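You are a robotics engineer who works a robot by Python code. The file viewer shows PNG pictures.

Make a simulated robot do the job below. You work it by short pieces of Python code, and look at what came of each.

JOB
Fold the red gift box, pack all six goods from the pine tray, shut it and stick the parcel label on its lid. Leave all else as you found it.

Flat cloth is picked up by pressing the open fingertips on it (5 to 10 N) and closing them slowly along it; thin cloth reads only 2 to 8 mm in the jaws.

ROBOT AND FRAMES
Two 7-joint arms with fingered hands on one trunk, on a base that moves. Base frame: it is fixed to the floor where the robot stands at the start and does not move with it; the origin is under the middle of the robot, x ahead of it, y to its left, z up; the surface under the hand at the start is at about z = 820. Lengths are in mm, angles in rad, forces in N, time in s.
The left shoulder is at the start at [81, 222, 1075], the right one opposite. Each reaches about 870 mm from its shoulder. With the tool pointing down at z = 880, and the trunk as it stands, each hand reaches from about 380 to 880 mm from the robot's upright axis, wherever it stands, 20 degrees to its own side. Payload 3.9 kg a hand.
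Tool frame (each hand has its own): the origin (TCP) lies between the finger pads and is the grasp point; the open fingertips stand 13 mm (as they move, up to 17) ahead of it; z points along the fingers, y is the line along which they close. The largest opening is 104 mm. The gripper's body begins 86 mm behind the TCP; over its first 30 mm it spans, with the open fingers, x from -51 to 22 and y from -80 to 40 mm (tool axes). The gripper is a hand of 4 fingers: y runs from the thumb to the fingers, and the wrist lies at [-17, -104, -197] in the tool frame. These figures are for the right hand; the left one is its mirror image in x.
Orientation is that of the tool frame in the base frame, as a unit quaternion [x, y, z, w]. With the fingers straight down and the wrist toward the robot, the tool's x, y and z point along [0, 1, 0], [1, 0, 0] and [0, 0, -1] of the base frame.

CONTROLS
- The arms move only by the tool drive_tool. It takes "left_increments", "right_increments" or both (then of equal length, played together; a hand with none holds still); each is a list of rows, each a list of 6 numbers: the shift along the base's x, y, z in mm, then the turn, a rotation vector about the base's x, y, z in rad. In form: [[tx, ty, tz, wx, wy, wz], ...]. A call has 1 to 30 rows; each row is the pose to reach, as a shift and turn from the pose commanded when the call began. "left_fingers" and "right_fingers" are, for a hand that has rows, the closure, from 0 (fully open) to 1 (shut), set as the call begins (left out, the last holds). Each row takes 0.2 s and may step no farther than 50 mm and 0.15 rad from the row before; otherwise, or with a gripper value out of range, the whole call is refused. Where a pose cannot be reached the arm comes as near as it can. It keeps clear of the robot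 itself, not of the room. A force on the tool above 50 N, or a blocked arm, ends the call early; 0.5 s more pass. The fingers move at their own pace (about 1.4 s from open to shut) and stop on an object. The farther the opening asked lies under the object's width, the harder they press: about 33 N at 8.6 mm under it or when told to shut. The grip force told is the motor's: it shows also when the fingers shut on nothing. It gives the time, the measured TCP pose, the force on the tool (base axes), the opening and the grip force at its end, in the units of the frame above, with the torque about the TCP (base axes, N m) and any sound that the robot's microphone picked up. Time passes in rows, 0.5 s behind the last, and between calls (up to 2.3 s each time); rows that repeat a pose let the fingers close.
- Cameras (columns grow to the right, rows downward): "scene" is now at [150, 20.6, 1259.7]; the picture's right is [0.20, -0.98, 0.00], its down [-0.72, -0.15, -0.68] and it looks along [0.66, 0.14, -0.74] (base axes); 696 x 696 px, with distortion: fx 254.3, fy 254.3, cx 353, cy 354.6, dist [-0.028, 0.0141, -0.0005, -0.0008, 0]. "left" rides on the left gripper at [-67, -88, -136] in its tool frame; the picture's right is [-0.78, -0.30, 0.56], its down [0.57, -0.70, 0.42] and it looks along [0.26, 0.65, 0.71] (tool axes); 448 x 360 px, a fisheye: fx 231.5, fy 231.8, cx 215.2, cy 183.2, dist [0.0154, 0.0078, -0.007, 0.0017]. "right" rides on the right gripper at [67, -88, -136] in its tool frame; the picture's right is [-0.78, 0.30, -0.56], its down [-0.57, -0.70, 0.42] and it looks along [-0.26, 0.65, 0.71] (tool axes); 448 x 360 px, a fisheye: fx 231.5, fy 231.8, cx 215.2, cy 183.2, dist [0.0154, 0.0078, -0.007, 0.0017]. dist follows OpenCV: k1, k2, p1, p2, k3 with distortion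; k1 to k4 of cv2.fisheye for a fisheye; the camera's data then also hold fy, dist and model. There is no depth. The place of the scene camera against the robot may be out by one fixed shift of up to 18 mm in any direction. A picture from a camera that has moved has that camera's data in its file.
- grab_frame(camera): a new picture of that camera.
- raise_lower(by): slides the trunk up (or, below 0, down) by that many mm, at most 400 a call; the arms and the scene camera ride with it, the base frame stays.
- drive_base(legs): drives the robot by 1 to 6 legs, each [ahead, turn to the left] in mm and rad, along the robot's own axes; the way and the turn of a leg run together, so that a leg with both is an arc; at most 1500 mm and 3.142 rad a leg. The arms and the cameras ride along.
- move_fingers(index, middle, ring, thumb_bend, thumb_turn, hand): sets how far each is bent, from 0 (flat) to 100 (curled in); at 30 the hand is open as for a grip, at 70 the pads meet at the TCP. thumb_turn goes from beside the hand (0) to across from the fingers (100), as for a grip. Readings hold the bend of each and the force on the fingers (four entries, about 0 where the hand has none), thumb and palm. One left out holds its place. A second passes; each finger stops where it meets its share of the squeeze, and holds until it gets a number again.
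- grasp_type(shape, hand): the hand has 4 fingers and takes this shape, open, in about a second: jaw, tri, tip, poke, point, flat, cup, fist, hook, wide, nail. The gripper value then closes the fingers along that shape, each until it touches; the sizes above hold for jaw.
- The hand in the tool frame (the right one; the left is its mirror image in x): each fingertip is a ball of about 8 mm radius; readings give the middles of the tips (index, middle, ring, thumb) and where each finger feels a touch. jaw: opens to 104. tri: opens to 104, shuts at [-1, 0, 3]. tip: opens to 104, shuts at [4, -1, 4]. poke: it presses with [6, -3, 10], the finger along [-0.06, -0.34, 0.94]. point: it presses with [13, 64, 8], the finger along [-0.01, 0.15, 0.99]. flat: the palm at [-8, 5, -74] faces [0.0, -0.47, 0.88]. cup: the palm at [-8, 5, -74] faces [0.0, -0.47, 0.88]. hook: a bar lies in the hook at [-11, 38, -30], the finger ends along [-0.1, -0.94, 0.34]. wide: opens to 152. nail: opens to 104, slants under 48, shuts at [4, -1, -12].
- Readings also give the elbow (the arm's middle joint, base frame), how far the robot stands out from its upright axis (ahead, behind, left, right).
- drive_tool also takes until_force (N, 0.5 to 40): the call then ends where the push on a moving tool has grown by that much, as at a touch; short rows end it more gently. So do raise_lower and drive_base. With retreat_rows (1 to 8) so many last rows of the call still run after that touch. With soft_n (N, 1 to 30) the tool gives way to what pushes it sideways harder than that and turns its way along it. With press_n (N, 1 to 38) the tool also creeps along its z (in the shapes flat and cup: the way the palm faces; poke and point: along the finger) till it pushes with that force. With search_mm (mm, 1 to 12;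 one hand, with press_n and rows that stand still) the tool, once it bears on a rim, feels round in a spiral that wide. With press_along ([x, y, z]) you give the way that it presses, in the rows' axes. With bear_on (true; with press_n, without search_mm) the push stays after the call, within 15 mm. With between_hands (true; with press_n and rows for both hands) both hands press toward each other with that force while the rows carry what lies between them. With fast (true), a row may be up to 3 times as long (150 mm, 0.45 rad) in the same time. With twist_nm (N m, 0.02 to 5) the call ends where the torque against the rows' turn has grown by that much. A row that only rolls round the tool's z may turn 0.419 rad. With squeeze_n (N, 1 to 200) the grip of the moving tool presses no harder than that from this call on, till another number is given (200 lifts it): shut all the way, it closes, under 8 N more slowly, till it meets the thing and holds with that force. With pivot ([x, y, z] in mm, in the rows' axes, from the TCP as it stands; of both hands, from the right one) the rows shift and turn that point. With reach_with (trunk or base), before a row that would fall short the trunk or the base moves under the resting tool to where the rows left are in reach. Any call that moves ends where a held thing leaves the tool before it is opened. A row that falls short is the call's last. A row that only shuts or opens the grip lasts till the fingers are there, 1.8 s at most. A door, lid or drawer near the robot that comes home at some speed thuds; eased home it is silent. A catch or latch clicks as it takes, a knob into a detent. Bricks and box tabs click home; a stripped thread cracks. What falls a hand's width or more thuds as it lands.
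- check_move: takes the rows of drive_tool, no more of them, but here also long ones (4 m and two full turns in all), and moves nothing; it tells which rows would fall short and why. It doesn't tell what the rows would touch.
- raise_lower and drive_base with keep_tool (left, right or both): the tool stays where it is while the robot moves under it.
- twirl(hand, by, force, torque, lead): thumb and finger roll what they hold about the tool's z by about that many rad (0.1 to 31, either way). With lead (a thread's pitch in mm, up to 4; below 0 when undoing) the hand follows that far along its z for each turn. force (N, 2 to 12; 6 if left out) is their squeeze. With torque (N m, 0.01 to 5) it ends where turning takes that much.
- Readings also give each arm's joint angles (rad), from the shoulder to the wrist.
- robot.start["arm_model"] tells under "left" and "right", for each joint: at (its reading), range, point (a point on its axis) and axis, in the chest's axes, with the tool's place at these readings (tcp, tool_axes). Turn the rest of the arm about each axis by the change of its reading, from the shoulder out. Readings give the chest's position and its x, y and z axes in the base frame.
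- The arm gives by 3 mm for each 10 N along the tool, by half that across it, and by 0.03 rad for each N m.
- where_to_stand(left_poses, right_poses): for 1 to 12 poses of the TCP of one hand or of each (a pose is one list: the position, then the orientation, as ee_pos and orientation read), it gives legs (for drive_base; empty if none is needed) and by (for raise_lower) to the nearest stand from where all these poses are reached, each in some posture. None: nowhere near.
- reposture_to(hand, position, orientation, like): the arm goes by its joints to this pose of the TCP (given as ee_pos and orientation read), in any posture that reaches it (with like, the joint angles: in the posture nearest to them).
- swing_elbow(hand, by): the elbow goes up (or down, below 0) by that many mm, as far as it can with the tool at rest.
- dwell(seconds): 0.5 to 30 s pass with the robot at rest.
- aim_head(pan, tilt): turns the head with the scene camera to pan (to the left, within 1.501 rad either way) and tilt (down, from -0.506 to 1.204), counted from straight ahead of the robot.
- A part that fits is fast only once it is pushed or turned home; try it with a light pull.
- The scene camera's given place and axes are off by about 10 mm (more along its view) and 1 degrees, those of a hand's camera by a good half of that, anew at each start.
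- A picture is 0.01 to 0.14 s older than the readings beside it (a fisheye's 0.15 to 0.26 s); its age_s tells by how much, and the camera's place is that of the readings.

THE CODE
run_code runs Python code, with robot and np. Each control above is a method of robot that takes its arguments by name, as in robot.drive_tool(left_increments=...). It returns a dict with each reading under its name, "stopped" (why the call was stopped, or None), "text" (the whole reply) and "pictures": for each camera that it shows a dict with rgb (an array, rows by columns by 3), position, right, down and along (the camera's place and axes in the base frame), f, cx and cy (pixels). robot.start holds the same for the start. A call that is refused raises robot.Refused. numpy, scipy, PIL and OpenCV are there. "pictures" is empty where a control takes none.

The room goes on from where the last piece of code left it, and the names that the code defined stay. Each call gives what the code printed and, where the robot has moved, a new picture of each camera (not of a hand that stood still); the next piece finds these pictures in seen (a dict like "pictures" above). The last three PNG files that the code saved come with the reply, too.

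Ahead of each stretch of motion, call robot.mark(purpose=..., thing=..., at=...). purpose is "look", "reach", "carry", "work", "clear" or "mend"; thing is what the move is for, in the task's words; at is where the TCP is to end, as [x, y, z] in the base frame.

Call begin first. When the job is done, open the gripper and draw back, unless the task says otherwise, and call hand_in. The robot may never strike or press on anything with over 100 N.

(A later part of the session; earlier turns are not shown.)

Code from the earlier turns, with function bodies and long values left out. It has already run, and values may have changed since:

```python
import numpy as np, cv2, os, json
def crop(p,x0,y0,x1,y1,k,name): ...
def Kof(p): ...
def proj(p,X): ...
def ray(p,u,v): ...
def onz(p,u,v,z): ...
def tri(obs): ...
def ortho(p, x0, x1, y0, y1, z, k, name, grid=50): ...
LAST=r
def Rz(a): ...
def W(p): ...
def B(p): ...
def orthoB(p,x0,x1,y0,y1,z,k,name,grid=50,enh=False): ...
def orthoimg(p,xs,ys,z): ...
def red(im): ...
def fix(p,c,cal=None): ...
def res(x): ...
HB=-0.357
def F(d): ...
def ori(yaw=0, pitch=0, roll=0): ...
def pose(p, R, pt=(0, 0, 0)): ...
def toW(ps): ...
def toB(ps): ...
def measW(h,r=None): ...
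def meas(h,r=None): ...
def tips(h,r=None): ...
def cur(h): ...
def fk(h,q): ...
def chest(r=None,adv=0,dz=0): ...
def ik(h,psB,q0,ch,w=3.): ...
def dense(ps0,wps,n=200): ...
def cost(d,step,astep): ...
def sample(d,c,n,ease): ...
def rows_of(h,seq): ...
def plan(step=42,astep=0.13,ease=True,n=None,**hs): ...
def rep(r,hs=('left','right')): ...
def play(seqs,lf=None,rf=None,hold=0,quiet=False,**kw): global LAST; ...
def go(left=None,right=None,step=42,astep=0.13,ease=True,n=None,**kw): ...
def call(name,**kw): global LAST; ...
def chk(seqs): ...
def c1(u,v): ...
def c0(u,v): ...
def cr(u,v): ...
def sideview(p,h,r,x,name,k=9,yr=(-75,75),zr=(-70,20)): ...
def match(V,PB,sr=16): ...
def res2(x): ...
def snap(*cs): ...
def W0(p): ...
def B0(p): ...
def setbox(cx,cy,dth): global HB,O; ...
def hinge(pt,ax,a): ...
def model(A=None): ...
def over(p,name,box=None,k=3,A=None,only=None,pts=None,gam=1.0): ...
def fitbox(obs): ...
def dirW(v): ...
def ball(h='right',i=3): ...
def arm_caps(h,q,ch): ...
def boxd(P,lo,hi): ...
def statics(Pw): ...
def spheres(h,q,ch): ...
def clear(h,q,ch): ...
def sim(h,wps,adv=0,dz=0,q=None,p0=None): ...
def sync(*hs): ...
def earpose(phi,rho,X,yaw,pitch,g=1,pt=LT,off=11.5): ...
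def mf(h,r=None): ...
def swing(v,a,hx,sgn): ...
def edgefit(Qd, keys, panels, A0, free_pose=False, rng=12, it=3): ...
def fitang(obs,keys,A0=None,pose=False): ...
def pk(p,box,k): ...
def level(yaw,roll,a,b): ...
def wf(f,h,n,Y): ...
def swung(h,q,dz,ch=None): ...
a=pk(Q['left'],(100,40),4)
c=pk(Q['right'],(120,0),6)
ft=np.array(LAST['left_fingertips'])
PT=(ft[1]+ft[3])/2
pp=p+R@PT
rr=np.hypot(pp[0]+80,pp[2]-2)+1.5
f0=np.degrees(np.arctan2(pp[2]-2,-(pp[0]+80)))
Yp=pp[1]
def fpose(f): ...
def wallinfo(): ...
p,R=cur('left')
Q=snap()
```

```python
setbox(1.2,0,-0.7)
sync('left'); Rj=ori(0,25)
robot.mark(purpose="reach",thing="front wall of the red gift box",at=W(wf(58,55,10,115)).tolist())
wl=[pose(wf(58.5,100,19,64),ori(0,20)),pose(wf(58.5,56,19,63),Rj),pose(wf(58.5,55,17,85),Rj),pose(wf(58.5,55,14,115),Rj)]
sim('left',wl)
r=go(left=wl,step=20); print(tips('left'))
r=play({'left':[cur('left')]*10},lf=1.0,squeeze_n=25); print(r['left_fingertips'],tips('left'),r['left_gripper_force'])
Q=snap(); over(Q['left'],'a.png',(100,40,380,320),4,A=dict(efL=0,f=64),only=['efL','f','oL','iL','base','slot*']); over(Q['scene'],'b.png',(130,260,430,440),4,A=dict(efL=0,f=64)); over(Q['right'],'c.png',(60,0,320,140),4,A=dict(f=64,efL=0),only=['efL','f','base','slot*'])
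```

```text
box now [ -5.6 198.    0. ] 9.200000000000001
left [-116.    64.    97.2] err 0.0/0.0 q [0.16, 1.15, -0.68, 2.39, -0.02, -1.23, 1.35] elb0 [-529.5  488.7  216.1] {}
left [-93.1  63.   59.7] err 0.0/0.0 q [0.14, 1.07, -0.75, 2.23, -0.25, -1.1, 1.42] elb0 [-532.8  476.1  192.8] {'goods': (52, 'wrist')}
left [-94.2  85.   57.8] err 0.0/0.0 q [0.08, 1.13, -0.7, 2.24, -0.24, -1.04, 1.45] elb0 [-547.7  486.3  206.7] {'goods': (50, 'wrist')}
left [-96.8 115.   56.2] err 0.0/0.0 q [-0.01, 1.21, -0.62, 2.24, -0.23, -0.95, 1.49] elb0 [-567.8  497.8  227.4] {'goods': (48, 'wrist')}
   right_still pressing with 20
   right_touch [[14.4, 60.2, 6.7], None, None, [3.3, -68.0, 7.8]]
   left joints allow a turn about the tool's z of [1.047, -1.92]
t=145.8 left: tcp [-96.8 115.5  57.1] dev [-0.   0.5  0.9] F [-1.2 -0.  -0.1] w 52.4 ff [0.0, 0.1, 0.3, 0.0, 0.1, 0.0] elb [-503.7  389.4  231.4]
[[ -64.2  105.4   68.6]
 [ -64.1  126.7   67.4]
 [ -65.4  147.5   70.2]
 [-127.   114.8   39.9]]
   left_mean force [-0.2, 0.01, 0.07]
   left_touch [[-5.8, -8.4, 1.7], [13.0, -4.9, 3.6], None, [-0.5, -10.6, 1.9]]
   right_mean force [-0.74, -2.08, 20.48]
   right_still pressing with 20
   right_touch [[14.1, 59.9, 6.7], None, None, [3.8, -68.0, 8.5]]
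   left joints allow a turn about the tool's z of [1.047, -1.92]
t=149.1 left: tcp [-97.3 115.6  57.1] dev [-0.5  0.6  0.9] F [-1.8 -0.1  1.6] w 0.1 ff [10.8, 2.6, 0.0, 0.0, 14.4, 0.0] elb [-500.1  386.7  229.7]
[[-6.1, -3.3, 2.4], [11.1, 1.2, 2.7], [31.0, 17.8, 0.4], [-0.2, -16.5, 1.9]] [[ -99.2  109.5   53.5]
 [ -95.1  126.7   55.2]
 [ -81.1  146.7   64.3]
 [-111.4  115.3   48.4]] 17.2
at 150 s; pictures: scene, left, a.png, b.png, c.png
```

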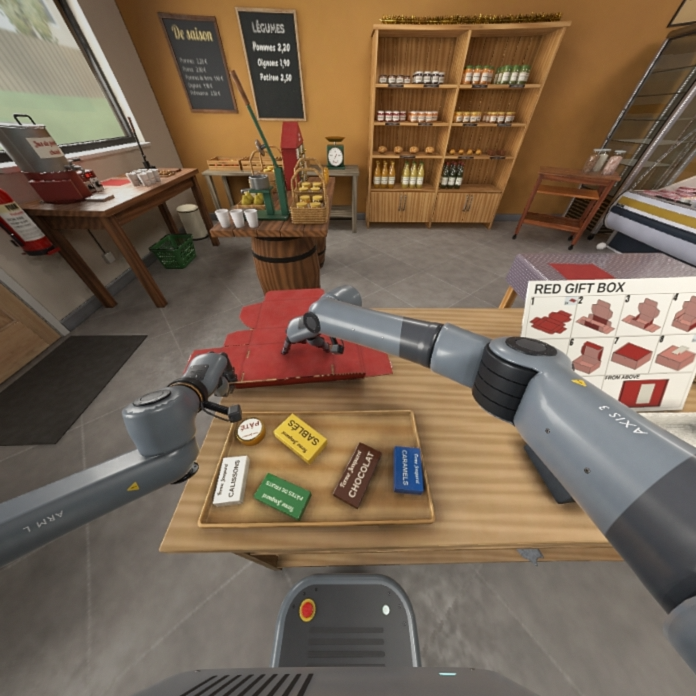

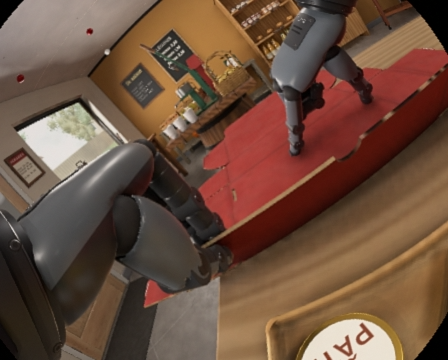

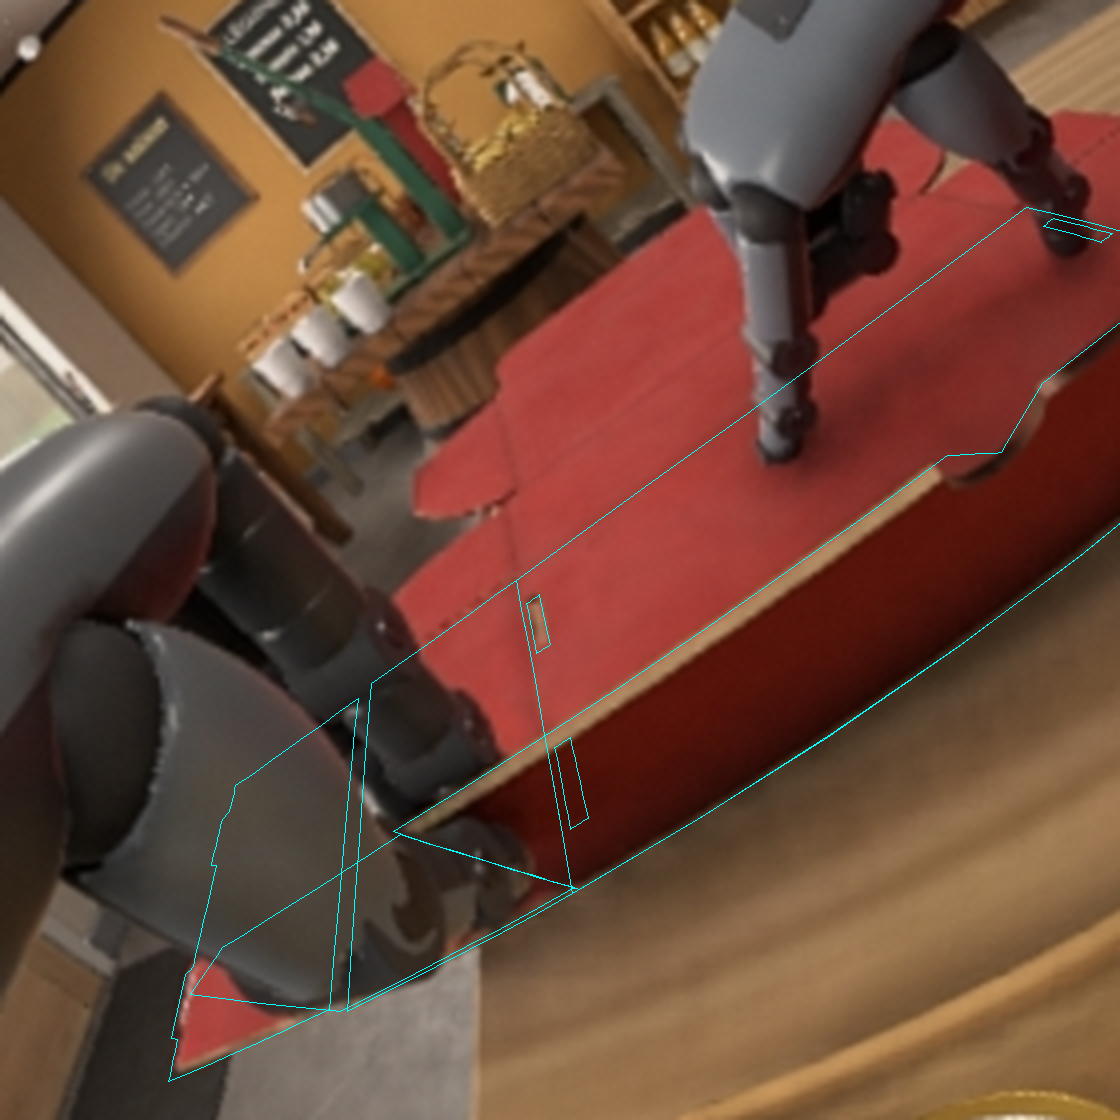

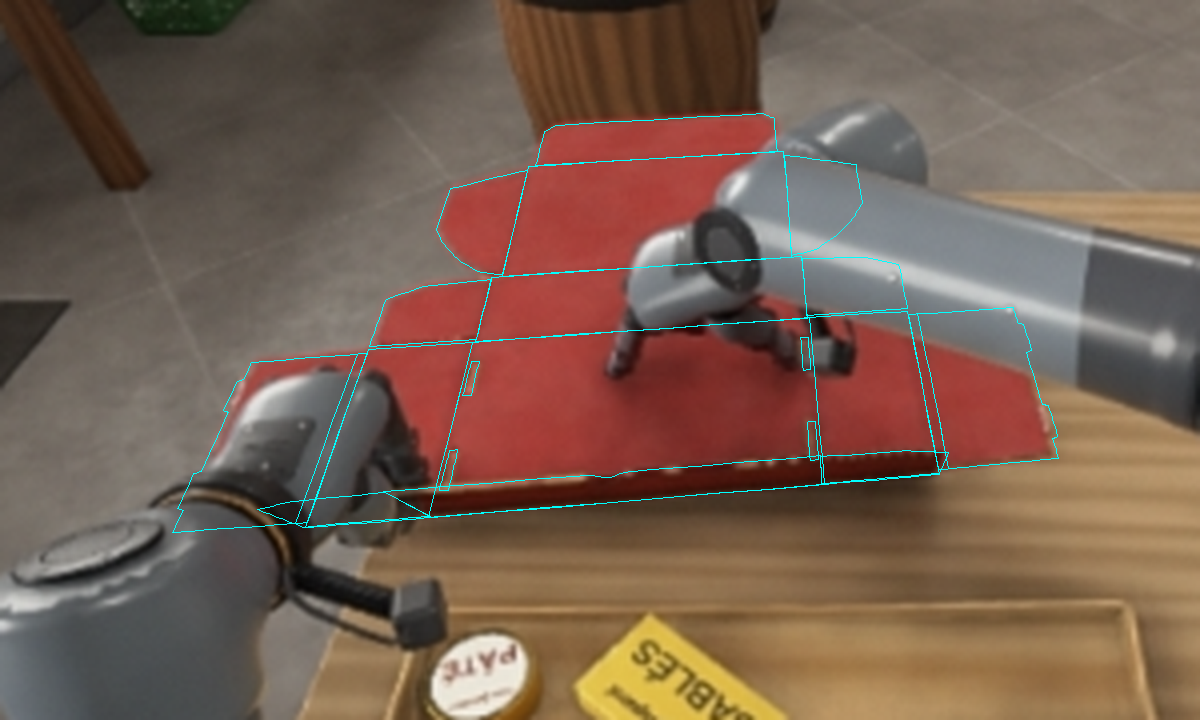

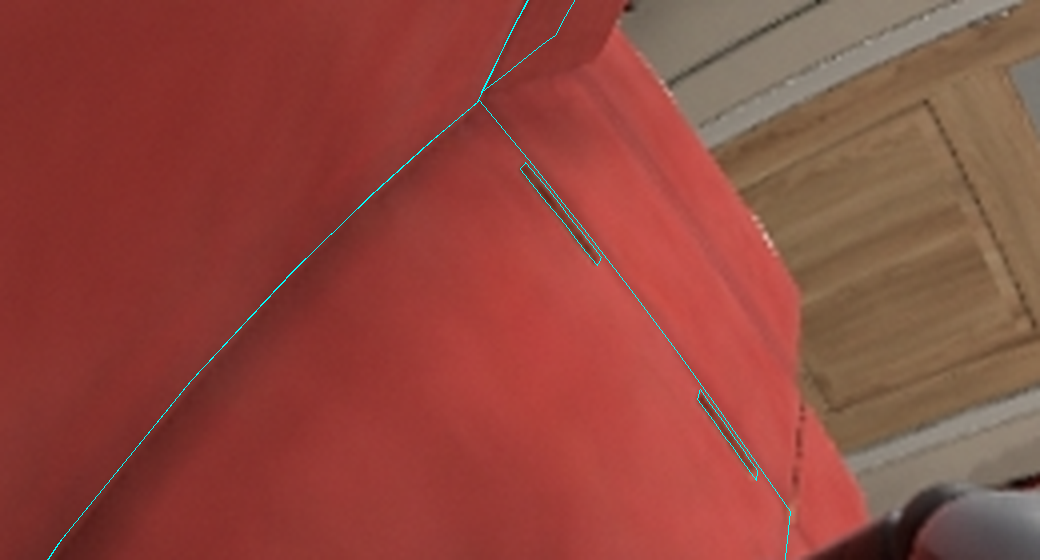

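```python
P=snap()
A=dict(f=63,efL=20)
over(P['scene'],'s.png',box=(150,150,550,500),k=3,A=A)
over(P['right'],'r.png',k=3,A=A,only=['f','efL','efR','base','oL'])
over(P['left'],'l.png',k=2,A=A,only=['f','efL','efR','base','oL'])
print(LAST['text'])
```

```text
t: 149.1
left_ee_pos: [887.0, 591.4, 877.1]
left_orientation: [0.753, 0.621, 0.138, 0.168]
left_ft_force: [-1.8, 0.3, 1.6]
left_mean force: [-0.2, 0.01, 0.07]
left_torque: [-0.03, -0.01, 0.01]
left_gripper_width: 0.1
left_gripper_force: 17.2
left_shape: jaw
left_bend: [72.0, 72.0, 63.0, 62.0, 100.0]
left_finger forces: [10.8, 2.6, 0.0, 0.0, 14.4, 0.0]
left_fingertips: [[-6.1, -3.3, 2.4], [11.1, 1.2, 2.7], [31.0, 17.8, 0.4], [-0.2, -16.5, 1.9]]
left_touch: [[-5.8, -8.4, 1.7], [13.0, -4.9, 3.6], -, [-0.5, -10.6, 1.9]]
left_joint angles: [0.0, 1.229, -0.634, 2.25, -0.236, -0.956, 1.506]
left_elbow: [544.8, 935.9, 1049.7]
right_ee_pos: [986.2, 404.6, 833.0]
right_orientation: [0.17, 0.969, -0.02, 0.178]
right_ft_force: [-0.7, -1.3, 19.5]
right_mean force: [-0.74, -2.08, 20.48]
right_still pressing with: 20
right_torque: [-0.22, 0.19, 0.04]
right_gripper_width: 94.1
right_gripper_force: 0.1
right_shape: nail
right_bend: [28.0, 93.0, 95.0, 40.0, 98.0]
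right_finger forces: [8.7, 0.0, 0.1, 0.0, 11.6, 0.0]
right_fingertips: [[12.0, 60.1, 1.3], [-11.0, -4.5, -45.7], [-29.8, -7.7, -53.9], [-0.1, -59.3, 0.5]]
right_touch: [[14.1, 59.9, 6.7], -, -, [3.8, -68.0, 8.5]]
right_joint angles: [1.237, 0.305, -1.258, 1.077, 1.424, -0.679, -0.733]
right_elbow: [585.4, 179.5, 1088.9]
left joints allow a turn about the tool's z of: [1.047, -1.92]
trunk travel left (down, up): [-616.0, 324.0]
robot x, y, heading: [303.4, 500.2, -0.314]
stands out: [710.0, 244.0, 565.0, 299.0]
chest position: [300.4, 500.2, 1163.9]
chest axes: [[0.952, -0.306, 0.003], [0.306, 0.952, 0.0007], [-0.003, 0.0002, 1.0]]
head pan, tilt: [-0.002, 0.801]
at 152 s; pictures: s.png, r.png, l.png
```

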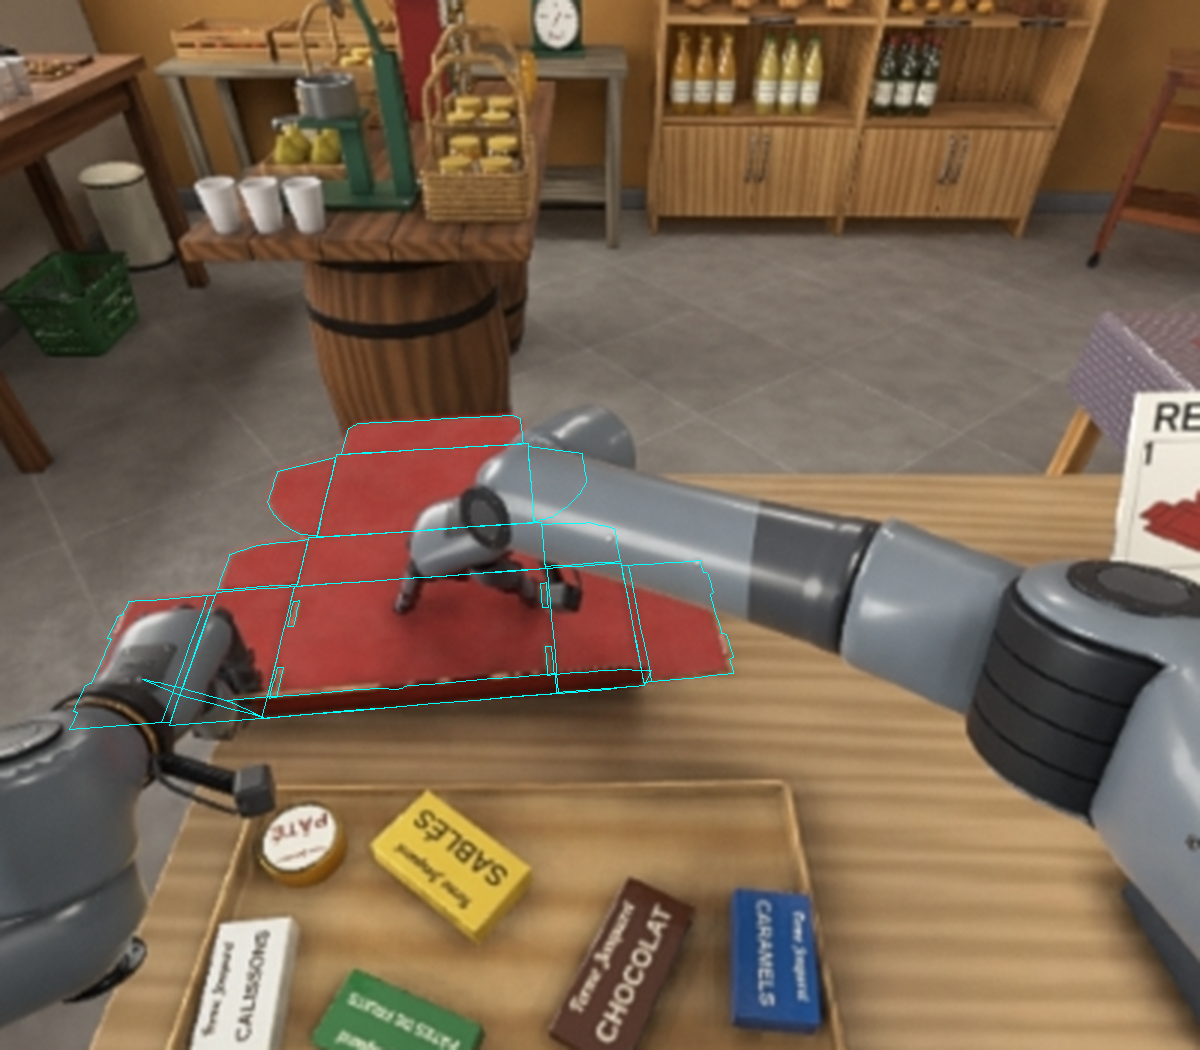

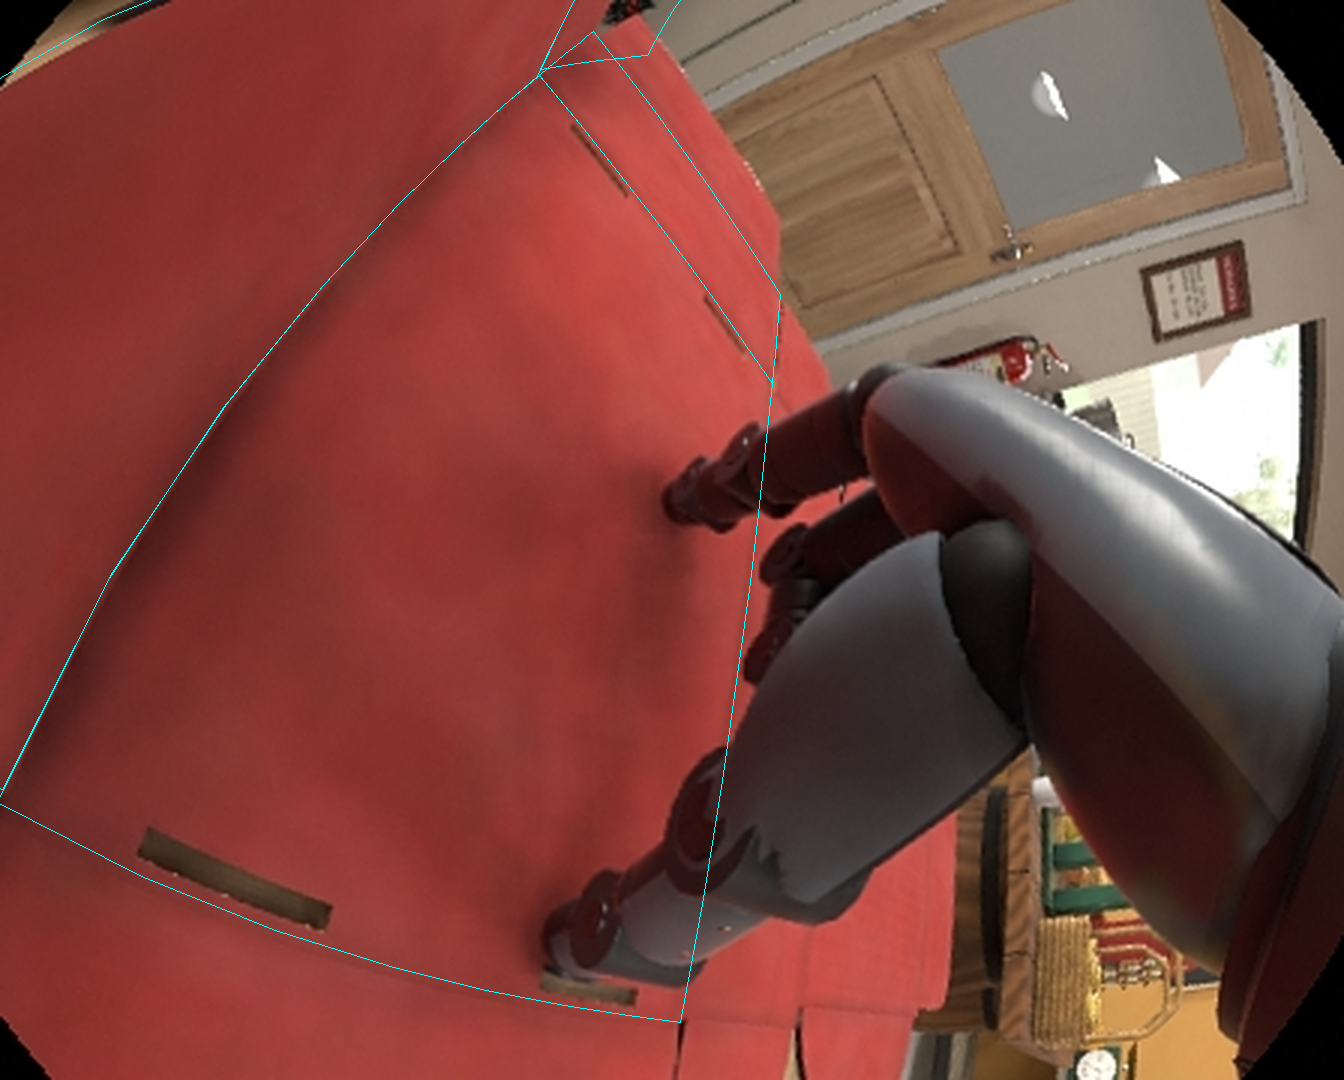

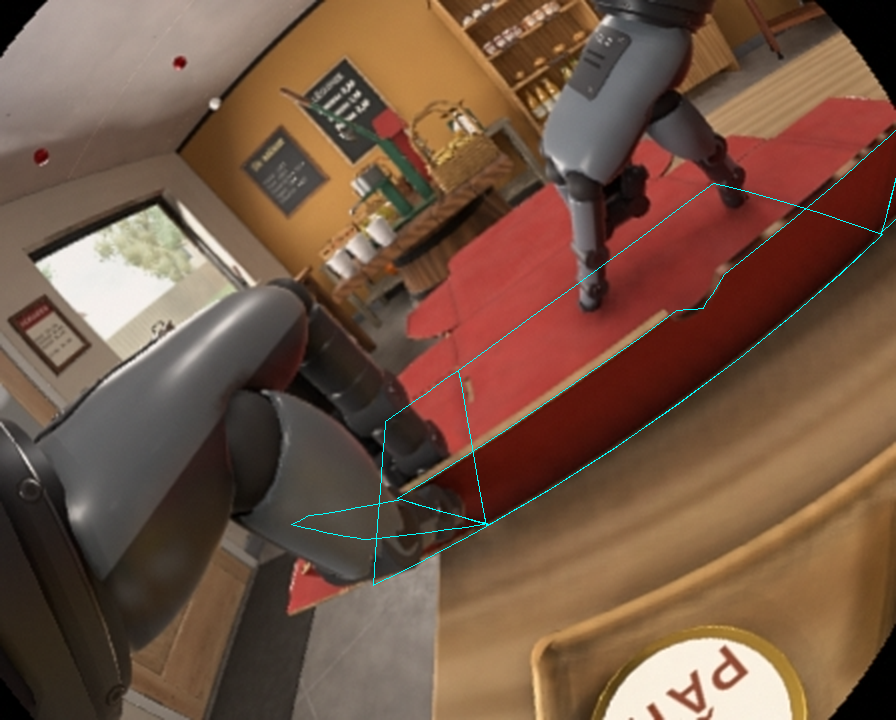

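```python
crop(P['right'],150,0,270,70,9,'r0.png')
over(P['right'],'r.png',box=(150,0,270,70),k=9,A=dict(f=63,efL=0),only=['f','efL','base'])
crop(P['scene'],160,320,280,420,9,'s.png')
```

```text
at 152 s; pictures: r0.png, r.png, s.png
```

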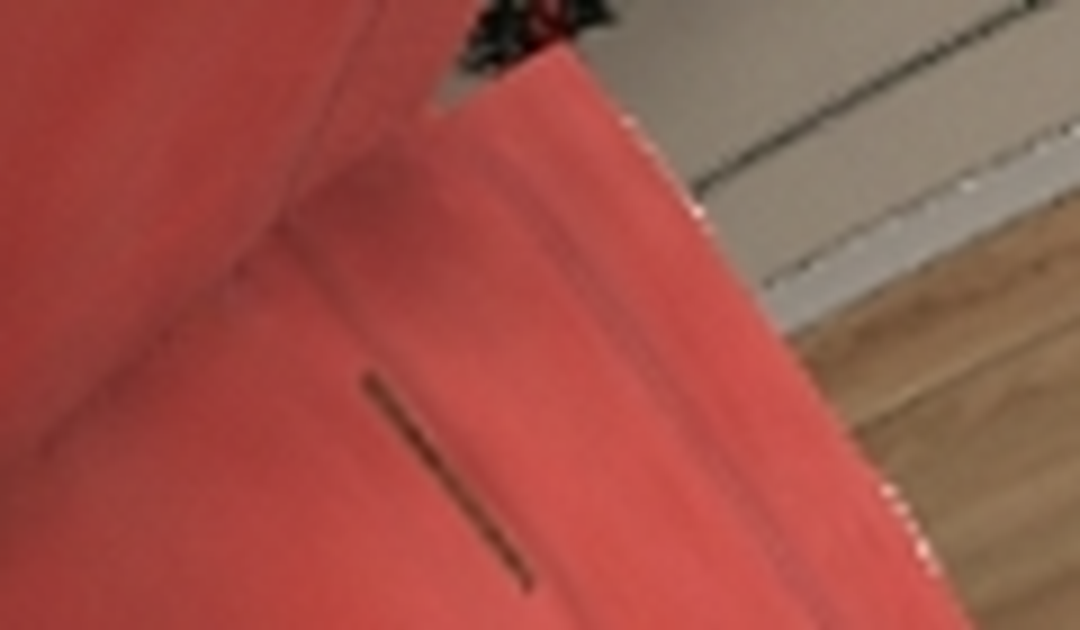

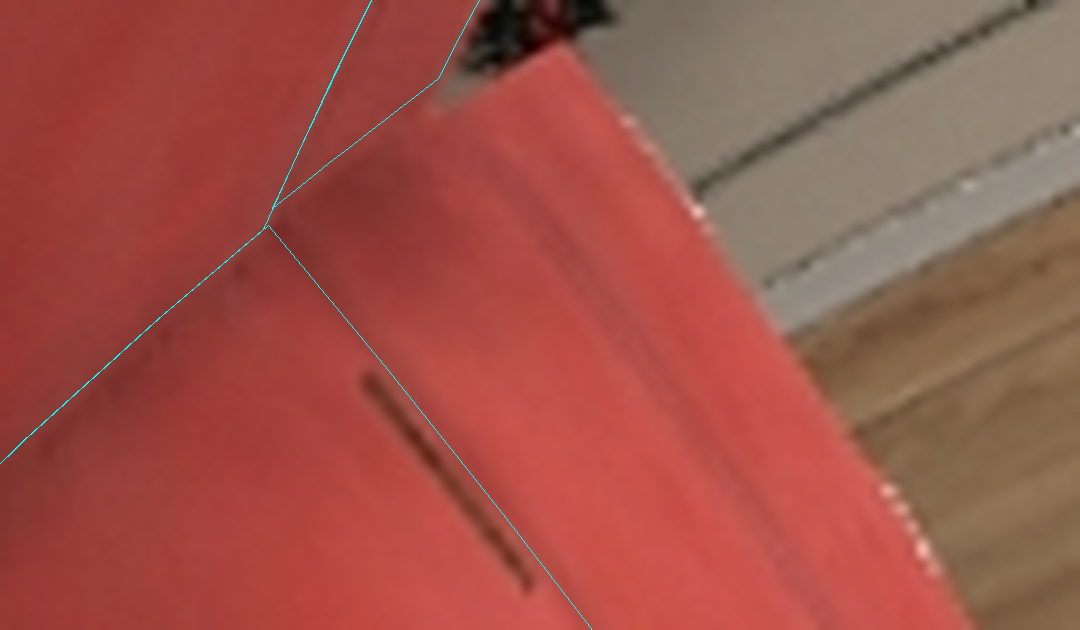

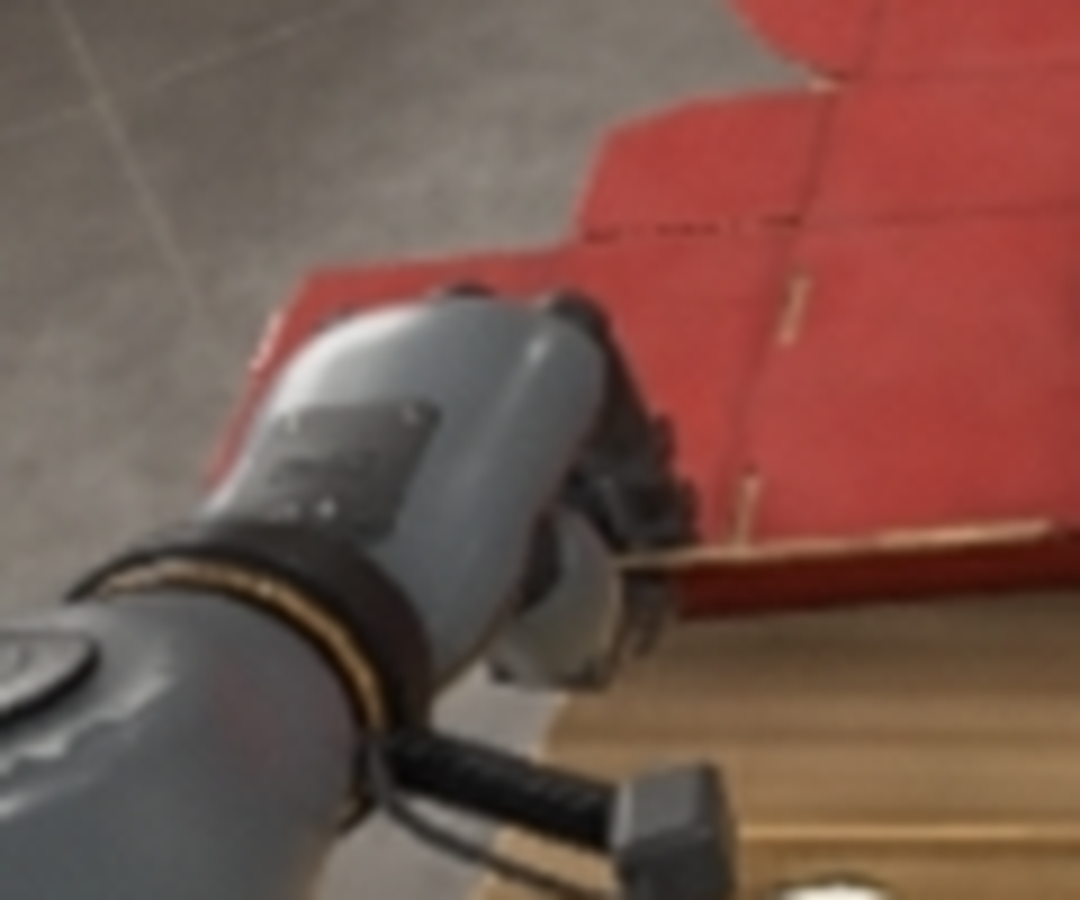

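```python
r=call('dwell',seconds=0.5); rep(r); print(r['left_bend'],tips('left'))
ft=np.array(LAST['left_fingertips']); PT=(ft[0]+ft[3])/2
p,R=cur('left'); q=p+R@PT; print('pinch',q,'PT',PT)
f0=np.degrees(np.arctan2(q[2]-2,-(q[0]+80))); rr=np.hypot(q[0]+80,q[2]-2); Yp=q[1]; print(f0,rr,Yp)
def fpose(f): return pose(wf(f,rr,0,Yp),ori(0,25-(f-f0)*0.78),PT)
def wallinfo():
    ft=np.array(LAST['left_fingertips']); p,R=meas('left'); q=p+R@((ft[0]+ft[3])/2); Fm=mf('left')
    f=np.degrees(np.arctan2(q[2]-2,-(q[0]+80))); t=np.radians(f)
    print('f %.1f r %.1f Ft %.1f Fr %.1f Fy %.1f'%(f,np.hypot(q[0]+80,q[2]-2),-(Fm[0]*np.sin(t)+Fm[2]*np.cos(t)),-Fm[0]*np.cos(t)+Fm[2]*np.sin(t),Fm[1]),LAST['left_finger forces'])
sim('left',[fpose(f) for f in (90,110,130,150)])
for f in (90,120,150):
    p,R=fpose(f); print(f,p+ft@R.T,'cam',p+R@[-67,-88,-136])
p,R=meas('right'); print('right cam',p+R@[67,-88,-136],'wrist',p+R@[-17,-104,-197],'knuckle',p+R@[22,40,-86],p+R@[-51,40,-86],p+R@[22,-80,-86])
```

```text
left_mean force [-0.47, 0.44, 0.78]
   left_touch [[-6.9, -5.8, 2.2], [10.9, -6.2, 3.2], None, [0.1, -9.5, 1.8]]
   right_mean force [-0.77, -2.66, 20.43]
   right_still pressing with 20
   right_touch [[14.3, 60.4, 6.6], None, None, [4.0, -68.4, 7.6]]
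t=154.9 left: tcp [-97.2 115.8  57. ] dev [-0.4  0.8  0.8] F [-0.4  0.4  0.9] w 0.1 ff [16.5, 2.7, 0.0, 0.1, 19.4, 0.0] elb [-500.1  386.7  229.7]
t=154.9 right: tcp [ 36.5 -48.2  13. ] dev [ 4.8 -2.4  0.2] F [-1.  -2.5 19.6] w 94.1 ff [8.9, 0.0, 0.0, 0.1, 11.5, 0.1] elb [-312.7 -347.3  268.9]
[72.0, 72.0, 71.0, 63.0, 100.0] [[ -97.1  108.6   54.1]
 [ -96.5  127.5   55.6]
 [ -93.1  145.1   60.6]
 [-110.1  116.    49.5]]
pinch [-103.3  111.6   51. ] PT [-3.5 -8.1  2. ]
64.61349998883955 54.28253209834284 111.55000000000004
left [-72.2 115.   59. ] err 0.0/0.0 q [0.32, 1.25, -0.67, 2.18, 0.46, -1.12, 1.19] elb0 [-503.6  499.4  253.5] {}
left [-53.2 115.   53.5] err 0.0/0.0 q [0.55, 1.15, -0.7, 1.98, 0.84, -1.3, 0.97] elb0 [-451.8  480.8  252.1] {}
left [-37.  115.   41.8] err 0.0/0.0 q [0.74, 1.0, -0.75, 1.67, 1.08, -1.48, 0.79] elb0 [-398.9  448.1  249.2] {}
left [-25.7 115.   25.3] err 0.0/0.0 q [0.92, 0.8, -0.81, 1.24, 1.22, -1.65, 0.61] elb0 [-346.5  398.1  252.1] {'table': (54, 'palm')}
90 [[-73.1 107.8  56.3]
 [-71.9 126.7  57.4]
 [-66.9 144.3  60.9]
 [-86.9 115.3  56.3]] cam [-172.1   48.   186.4]
120 [[-46.6 107.8  46.3]
 [-45.  126.7  46.8]
 [-39.  144.3  48.1]
 [-59.2 115.3  51.8]] cam [-85.7  48.  205. ]
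150 [[-28.3 107.8  24.1]
 [-26.7 126.7  24. ]
 [-20.6 144.3  22.8]
 [-37.7 115.3  34.2]] cam [ -1.2  48.  185.4]
right cam [ -86.1 -121.3  114.8] wrist [ -32.2 -147.3  201.1] knuckle [-8.2 -2.7 86.6] [ 59.3 -13.3 112.3] [ -25.8 -121.4   84. ]
at 155 s; pictures: scene
```

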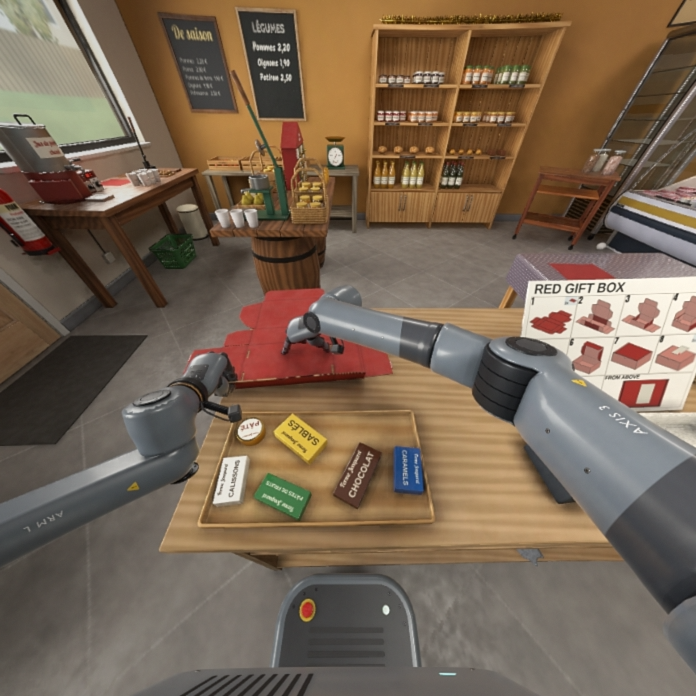

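```python
robot.mark(purpose='work',thing='red gift box: over-bend the front wall',at=list(map(float,W(fpose(149)[0]))))
r=go(left=[fpose(f) for f in np.linspace(f0,149,18)[1:]],step=8,astep=0.1,hold=2,until_force=9)
wallinfo(); print(tips('left'))
P=snap()
A=dict(f=149,efL=0)
over(P['scene'],'s.png',box=(150,230,450,450),k=4,A=A)
over(P['right'],'r.png',k=2,A=A,only=['f','efL','efR','base','oL'])
over(P['left'],'l.png',k=2,A=A,only=['f','efL','efR','base','oL'])
```

```text
STOPPED: stopped in row 13 (left hand): the force on the tool changed by as much as was asked; the commanded pose now lies on the row's line, as far along as the tool got
   left_touch [[-7.0, -6.0, 1.2], [9.7, -6.7, 1.2], None, [0.3, -9.1, 3.4]]
   right_still pressing with 20
   right_touch [[13.5, 59.6, 6.4], None, None, [3.7, -69.0, 8.6]]
   left joints allow a turn about the tool's z of [1.222, -1.396]
   stopped in row 13 (left hand) the force on the tool changed by as much as was asked; the commanded pose now lies on the row's line, as far along as the tool got
t=159.6 left: tcp [-28.1 115.7  36.9] dev [0. 0. 0.] F [-2.  -0.1  5.1] w 0.1 ff [15.5, 2.0, 0.0, 0.0, 22.0, 0.0] elb [-309.8  272.7  258.8]
Traceback (most recent call last):
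  File "code57", line 3, in <module>
    wallinfo(); print(tips('left'))
    ~~~~~~~~^^
  File "code56", line 7, in wallinfo
    ft=np.array(LAST['left_fingertips']); p,R=meas('left'); q=p+R@((ft[0]+ft[3])/2); Fm=mf('left')
                                                                                        ~~^^^^^^^^
  File "code37", line 4, in mf
    def mf(h,r=None): r=r or LAST; return np.array(r[h+'_mean force'])@Rz(HB)
                                                   ~^^^^^^^^^^^^^^^^^
KeyError: 'left_mean force'
at 160 s; pictures: scene, left
```

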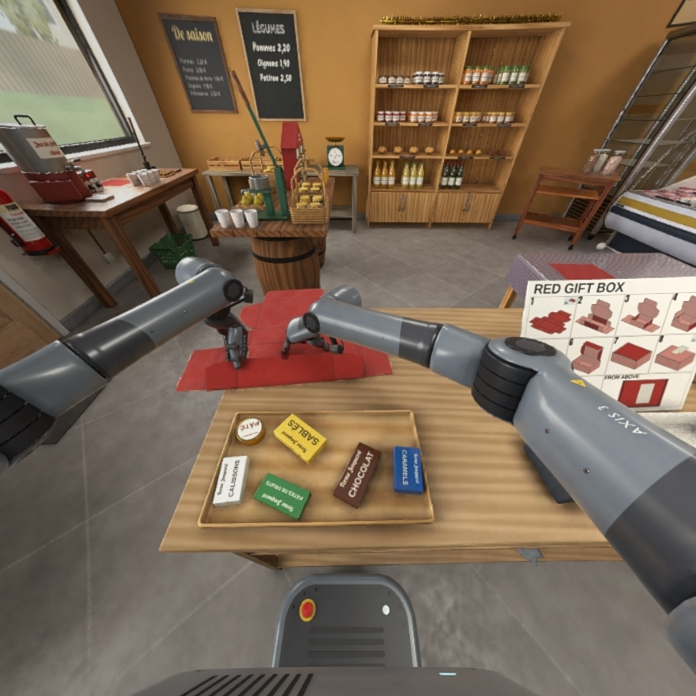

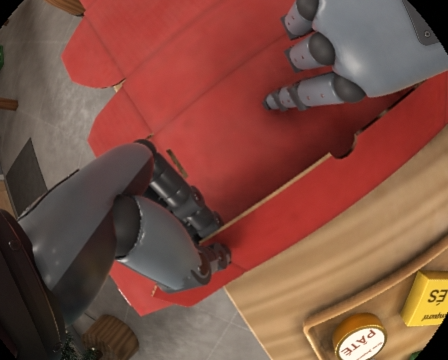

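```python
def mf(h,r=None):
    r=r or LAST; return np.array(r.get(h+'_mean force',r[h+'_ft_force']))@Rz(HB)
wallinfo(); print(tips('left'),tips('right'),LAST['left_torque'],LAST['right_ft_force'],LAST['right_finger forces'])
P=snap()
A=dict(f=137,efL=0)
over(P['scene'],'s.png',box=(150,230,450,450),k=4,A=A)
over(P['right'],'r.png',k=2,A=A,only=['f','efL','efR','base','oL'])
over(P['left'],'l.png',k=3,A=A,only=['f','efL','efR','base','oL'])
```

```text
f 138.6 r 58.8 Ft 5.2 Fr 1.9 Fy -0.1 [15.5, 2.0, 0.0, 0.0, 22.0, 0.0]
[[-31.1 108.3  36.7]
 [-30.8 126.6  35. ]
 [-23.2 145.   34.7]
 [-40.7 115.9  45. ]] [[  34.5   13.     8.9]
 [  29.7  -52.7   59.5]
 [  43.7  -58.3   73.8]
 [  27.9 -106.8   11.3]] [0.08, 0.03, 0.06] [0.4, -1.7, 21.4] [9.3, 0.1, 0.0, 0.1, 11.4, 0.1]
at 162 s; pictures: s.png, r.png, l.png
```

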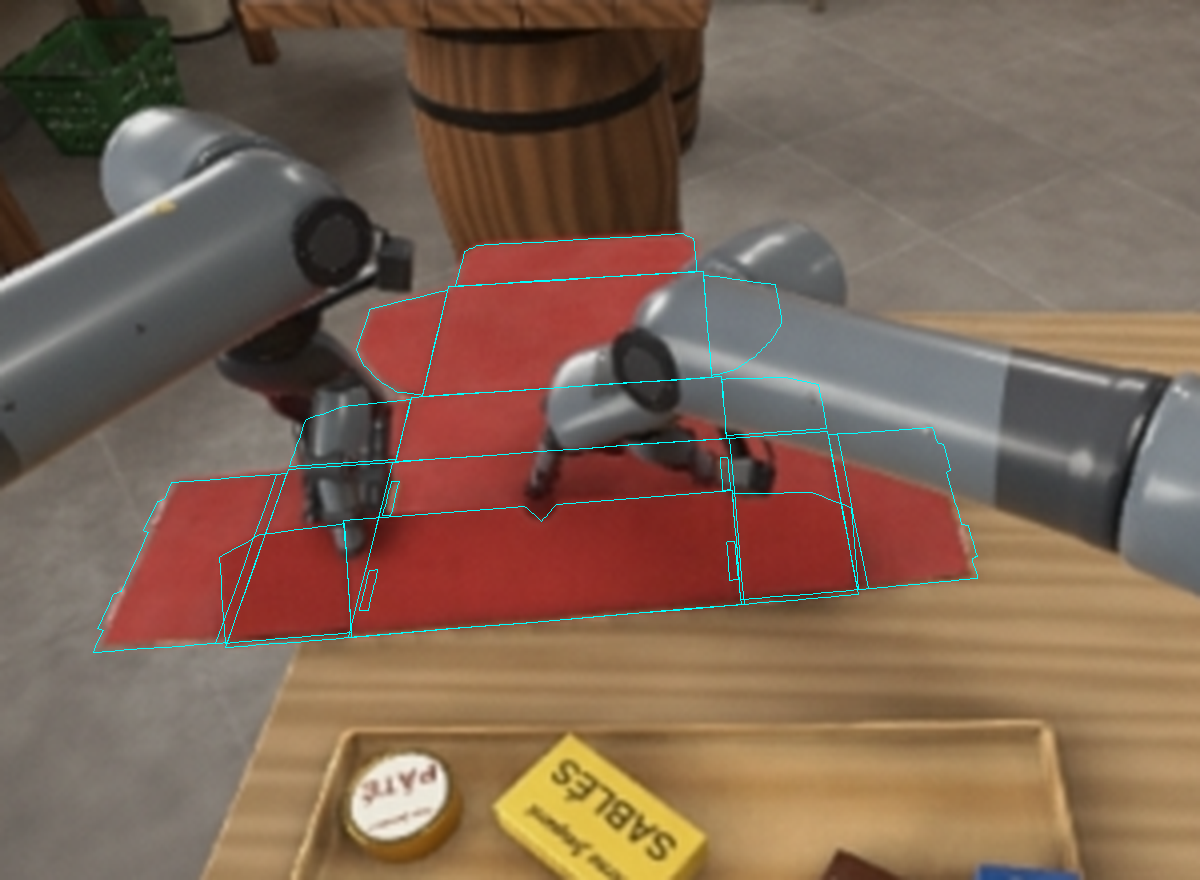

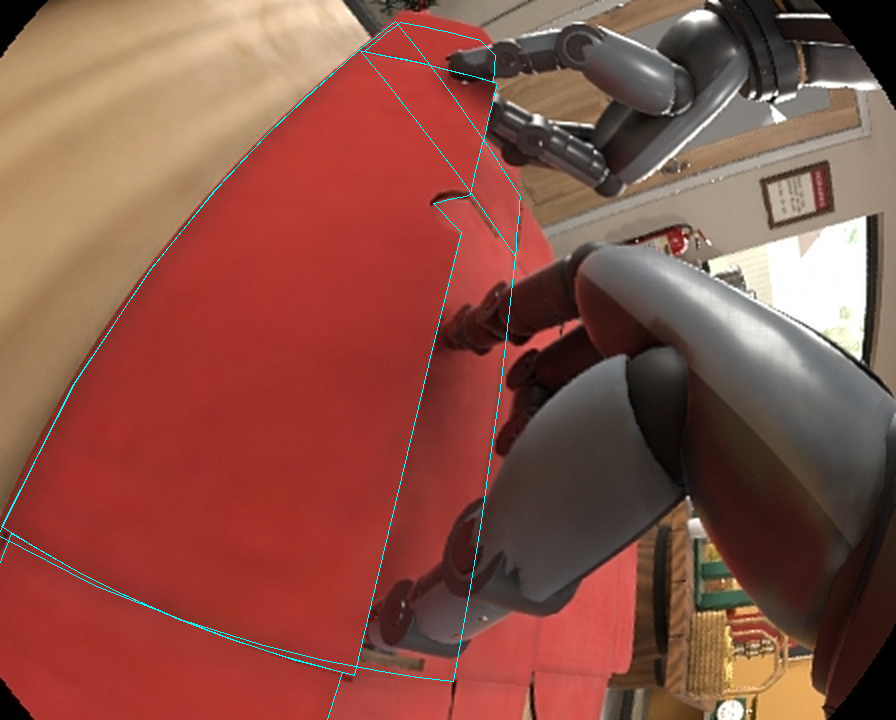

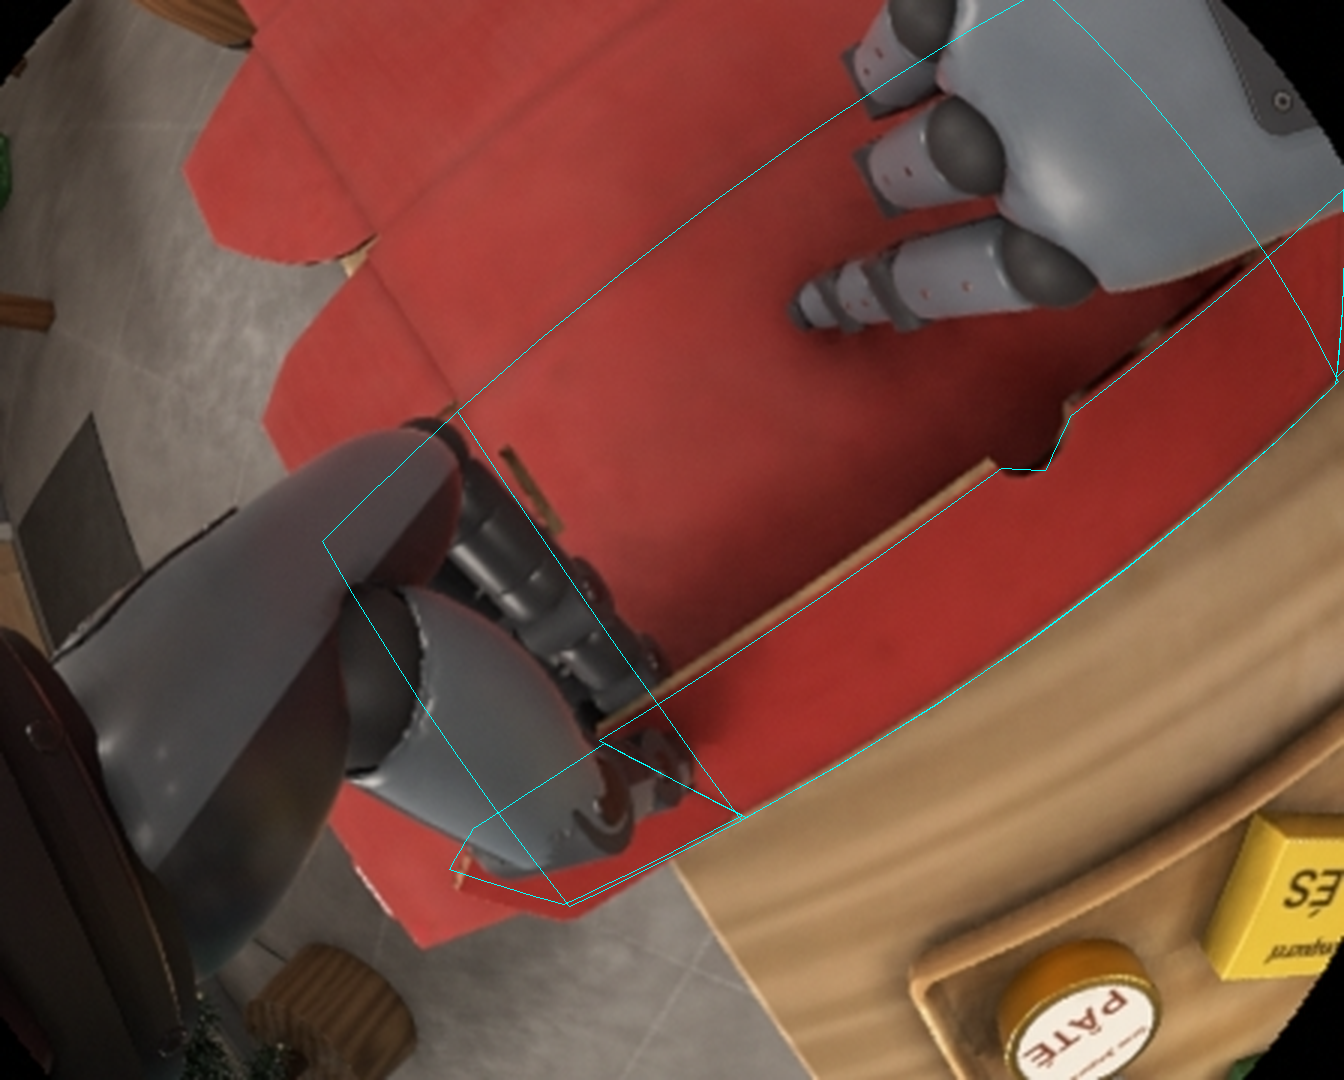

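```python
r=go(left=[fpose(f) for f in (143,146,149.5)],step=5,astep=0.08,hold=2,until_force=7)
wallinfo(); print(tips('left'),LAST['left_torque'])
P=snap('right','left')
A=dict(f=148,efL=0)
over(P['right'],'r.png',k=2,A=A,only=['f','efL','efR','base','oL'])
over(P['left'],'l.png',k=2,A=A,only=['f','efL','efR','base','oL'])
```

```text
STOPPED: stopped in row 3 (left hand): the force on the tool changed by as much as was asked; the commanded pose now lies on the row's line, as far along as the tool got
   left_touch [[-6.1, -6.7, 0.9], [10.3, -6.7, 2.7], None, [0.2, -9.7, 3.1]]
   right_still pressing with 20
   right_touch [[13.9, 59.9, 7.0], None, None, [4.0, -68.3, 8.2]]
   left joints allow a turn about the tool's z of [1.047, -1.396]
   stopped in row 3 (left hand) the force on the tool changed by as much as was asked; the commanded pose now lies on the row's line, as far along as the tool got
t=165.4 left: tcp [-27.9 115.7  37.2] dev [0. 0. 0.] F [-2.5  0.6  2.2] w 0.1 ff [17.9, 1.0, 0.0, 0.1, 22.6, 0.0] elb [-310.8  271.1  256.3]
f 137.9 r 58.8 Ft 3.3 Fr -0.4 Fy 0.6 [17.9, 1.0, 0.0, 0.1, 22.6, 0.0]
[[-32.3 109.7  37.4]
 [-30.6 126.7  35.4]
 [-22.7 145.   35.2]
 [-40.5 116.   45.4]] [0.1, 0.03, 0.07]
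at 166 s; pictures: scene, r.png, l.png
```

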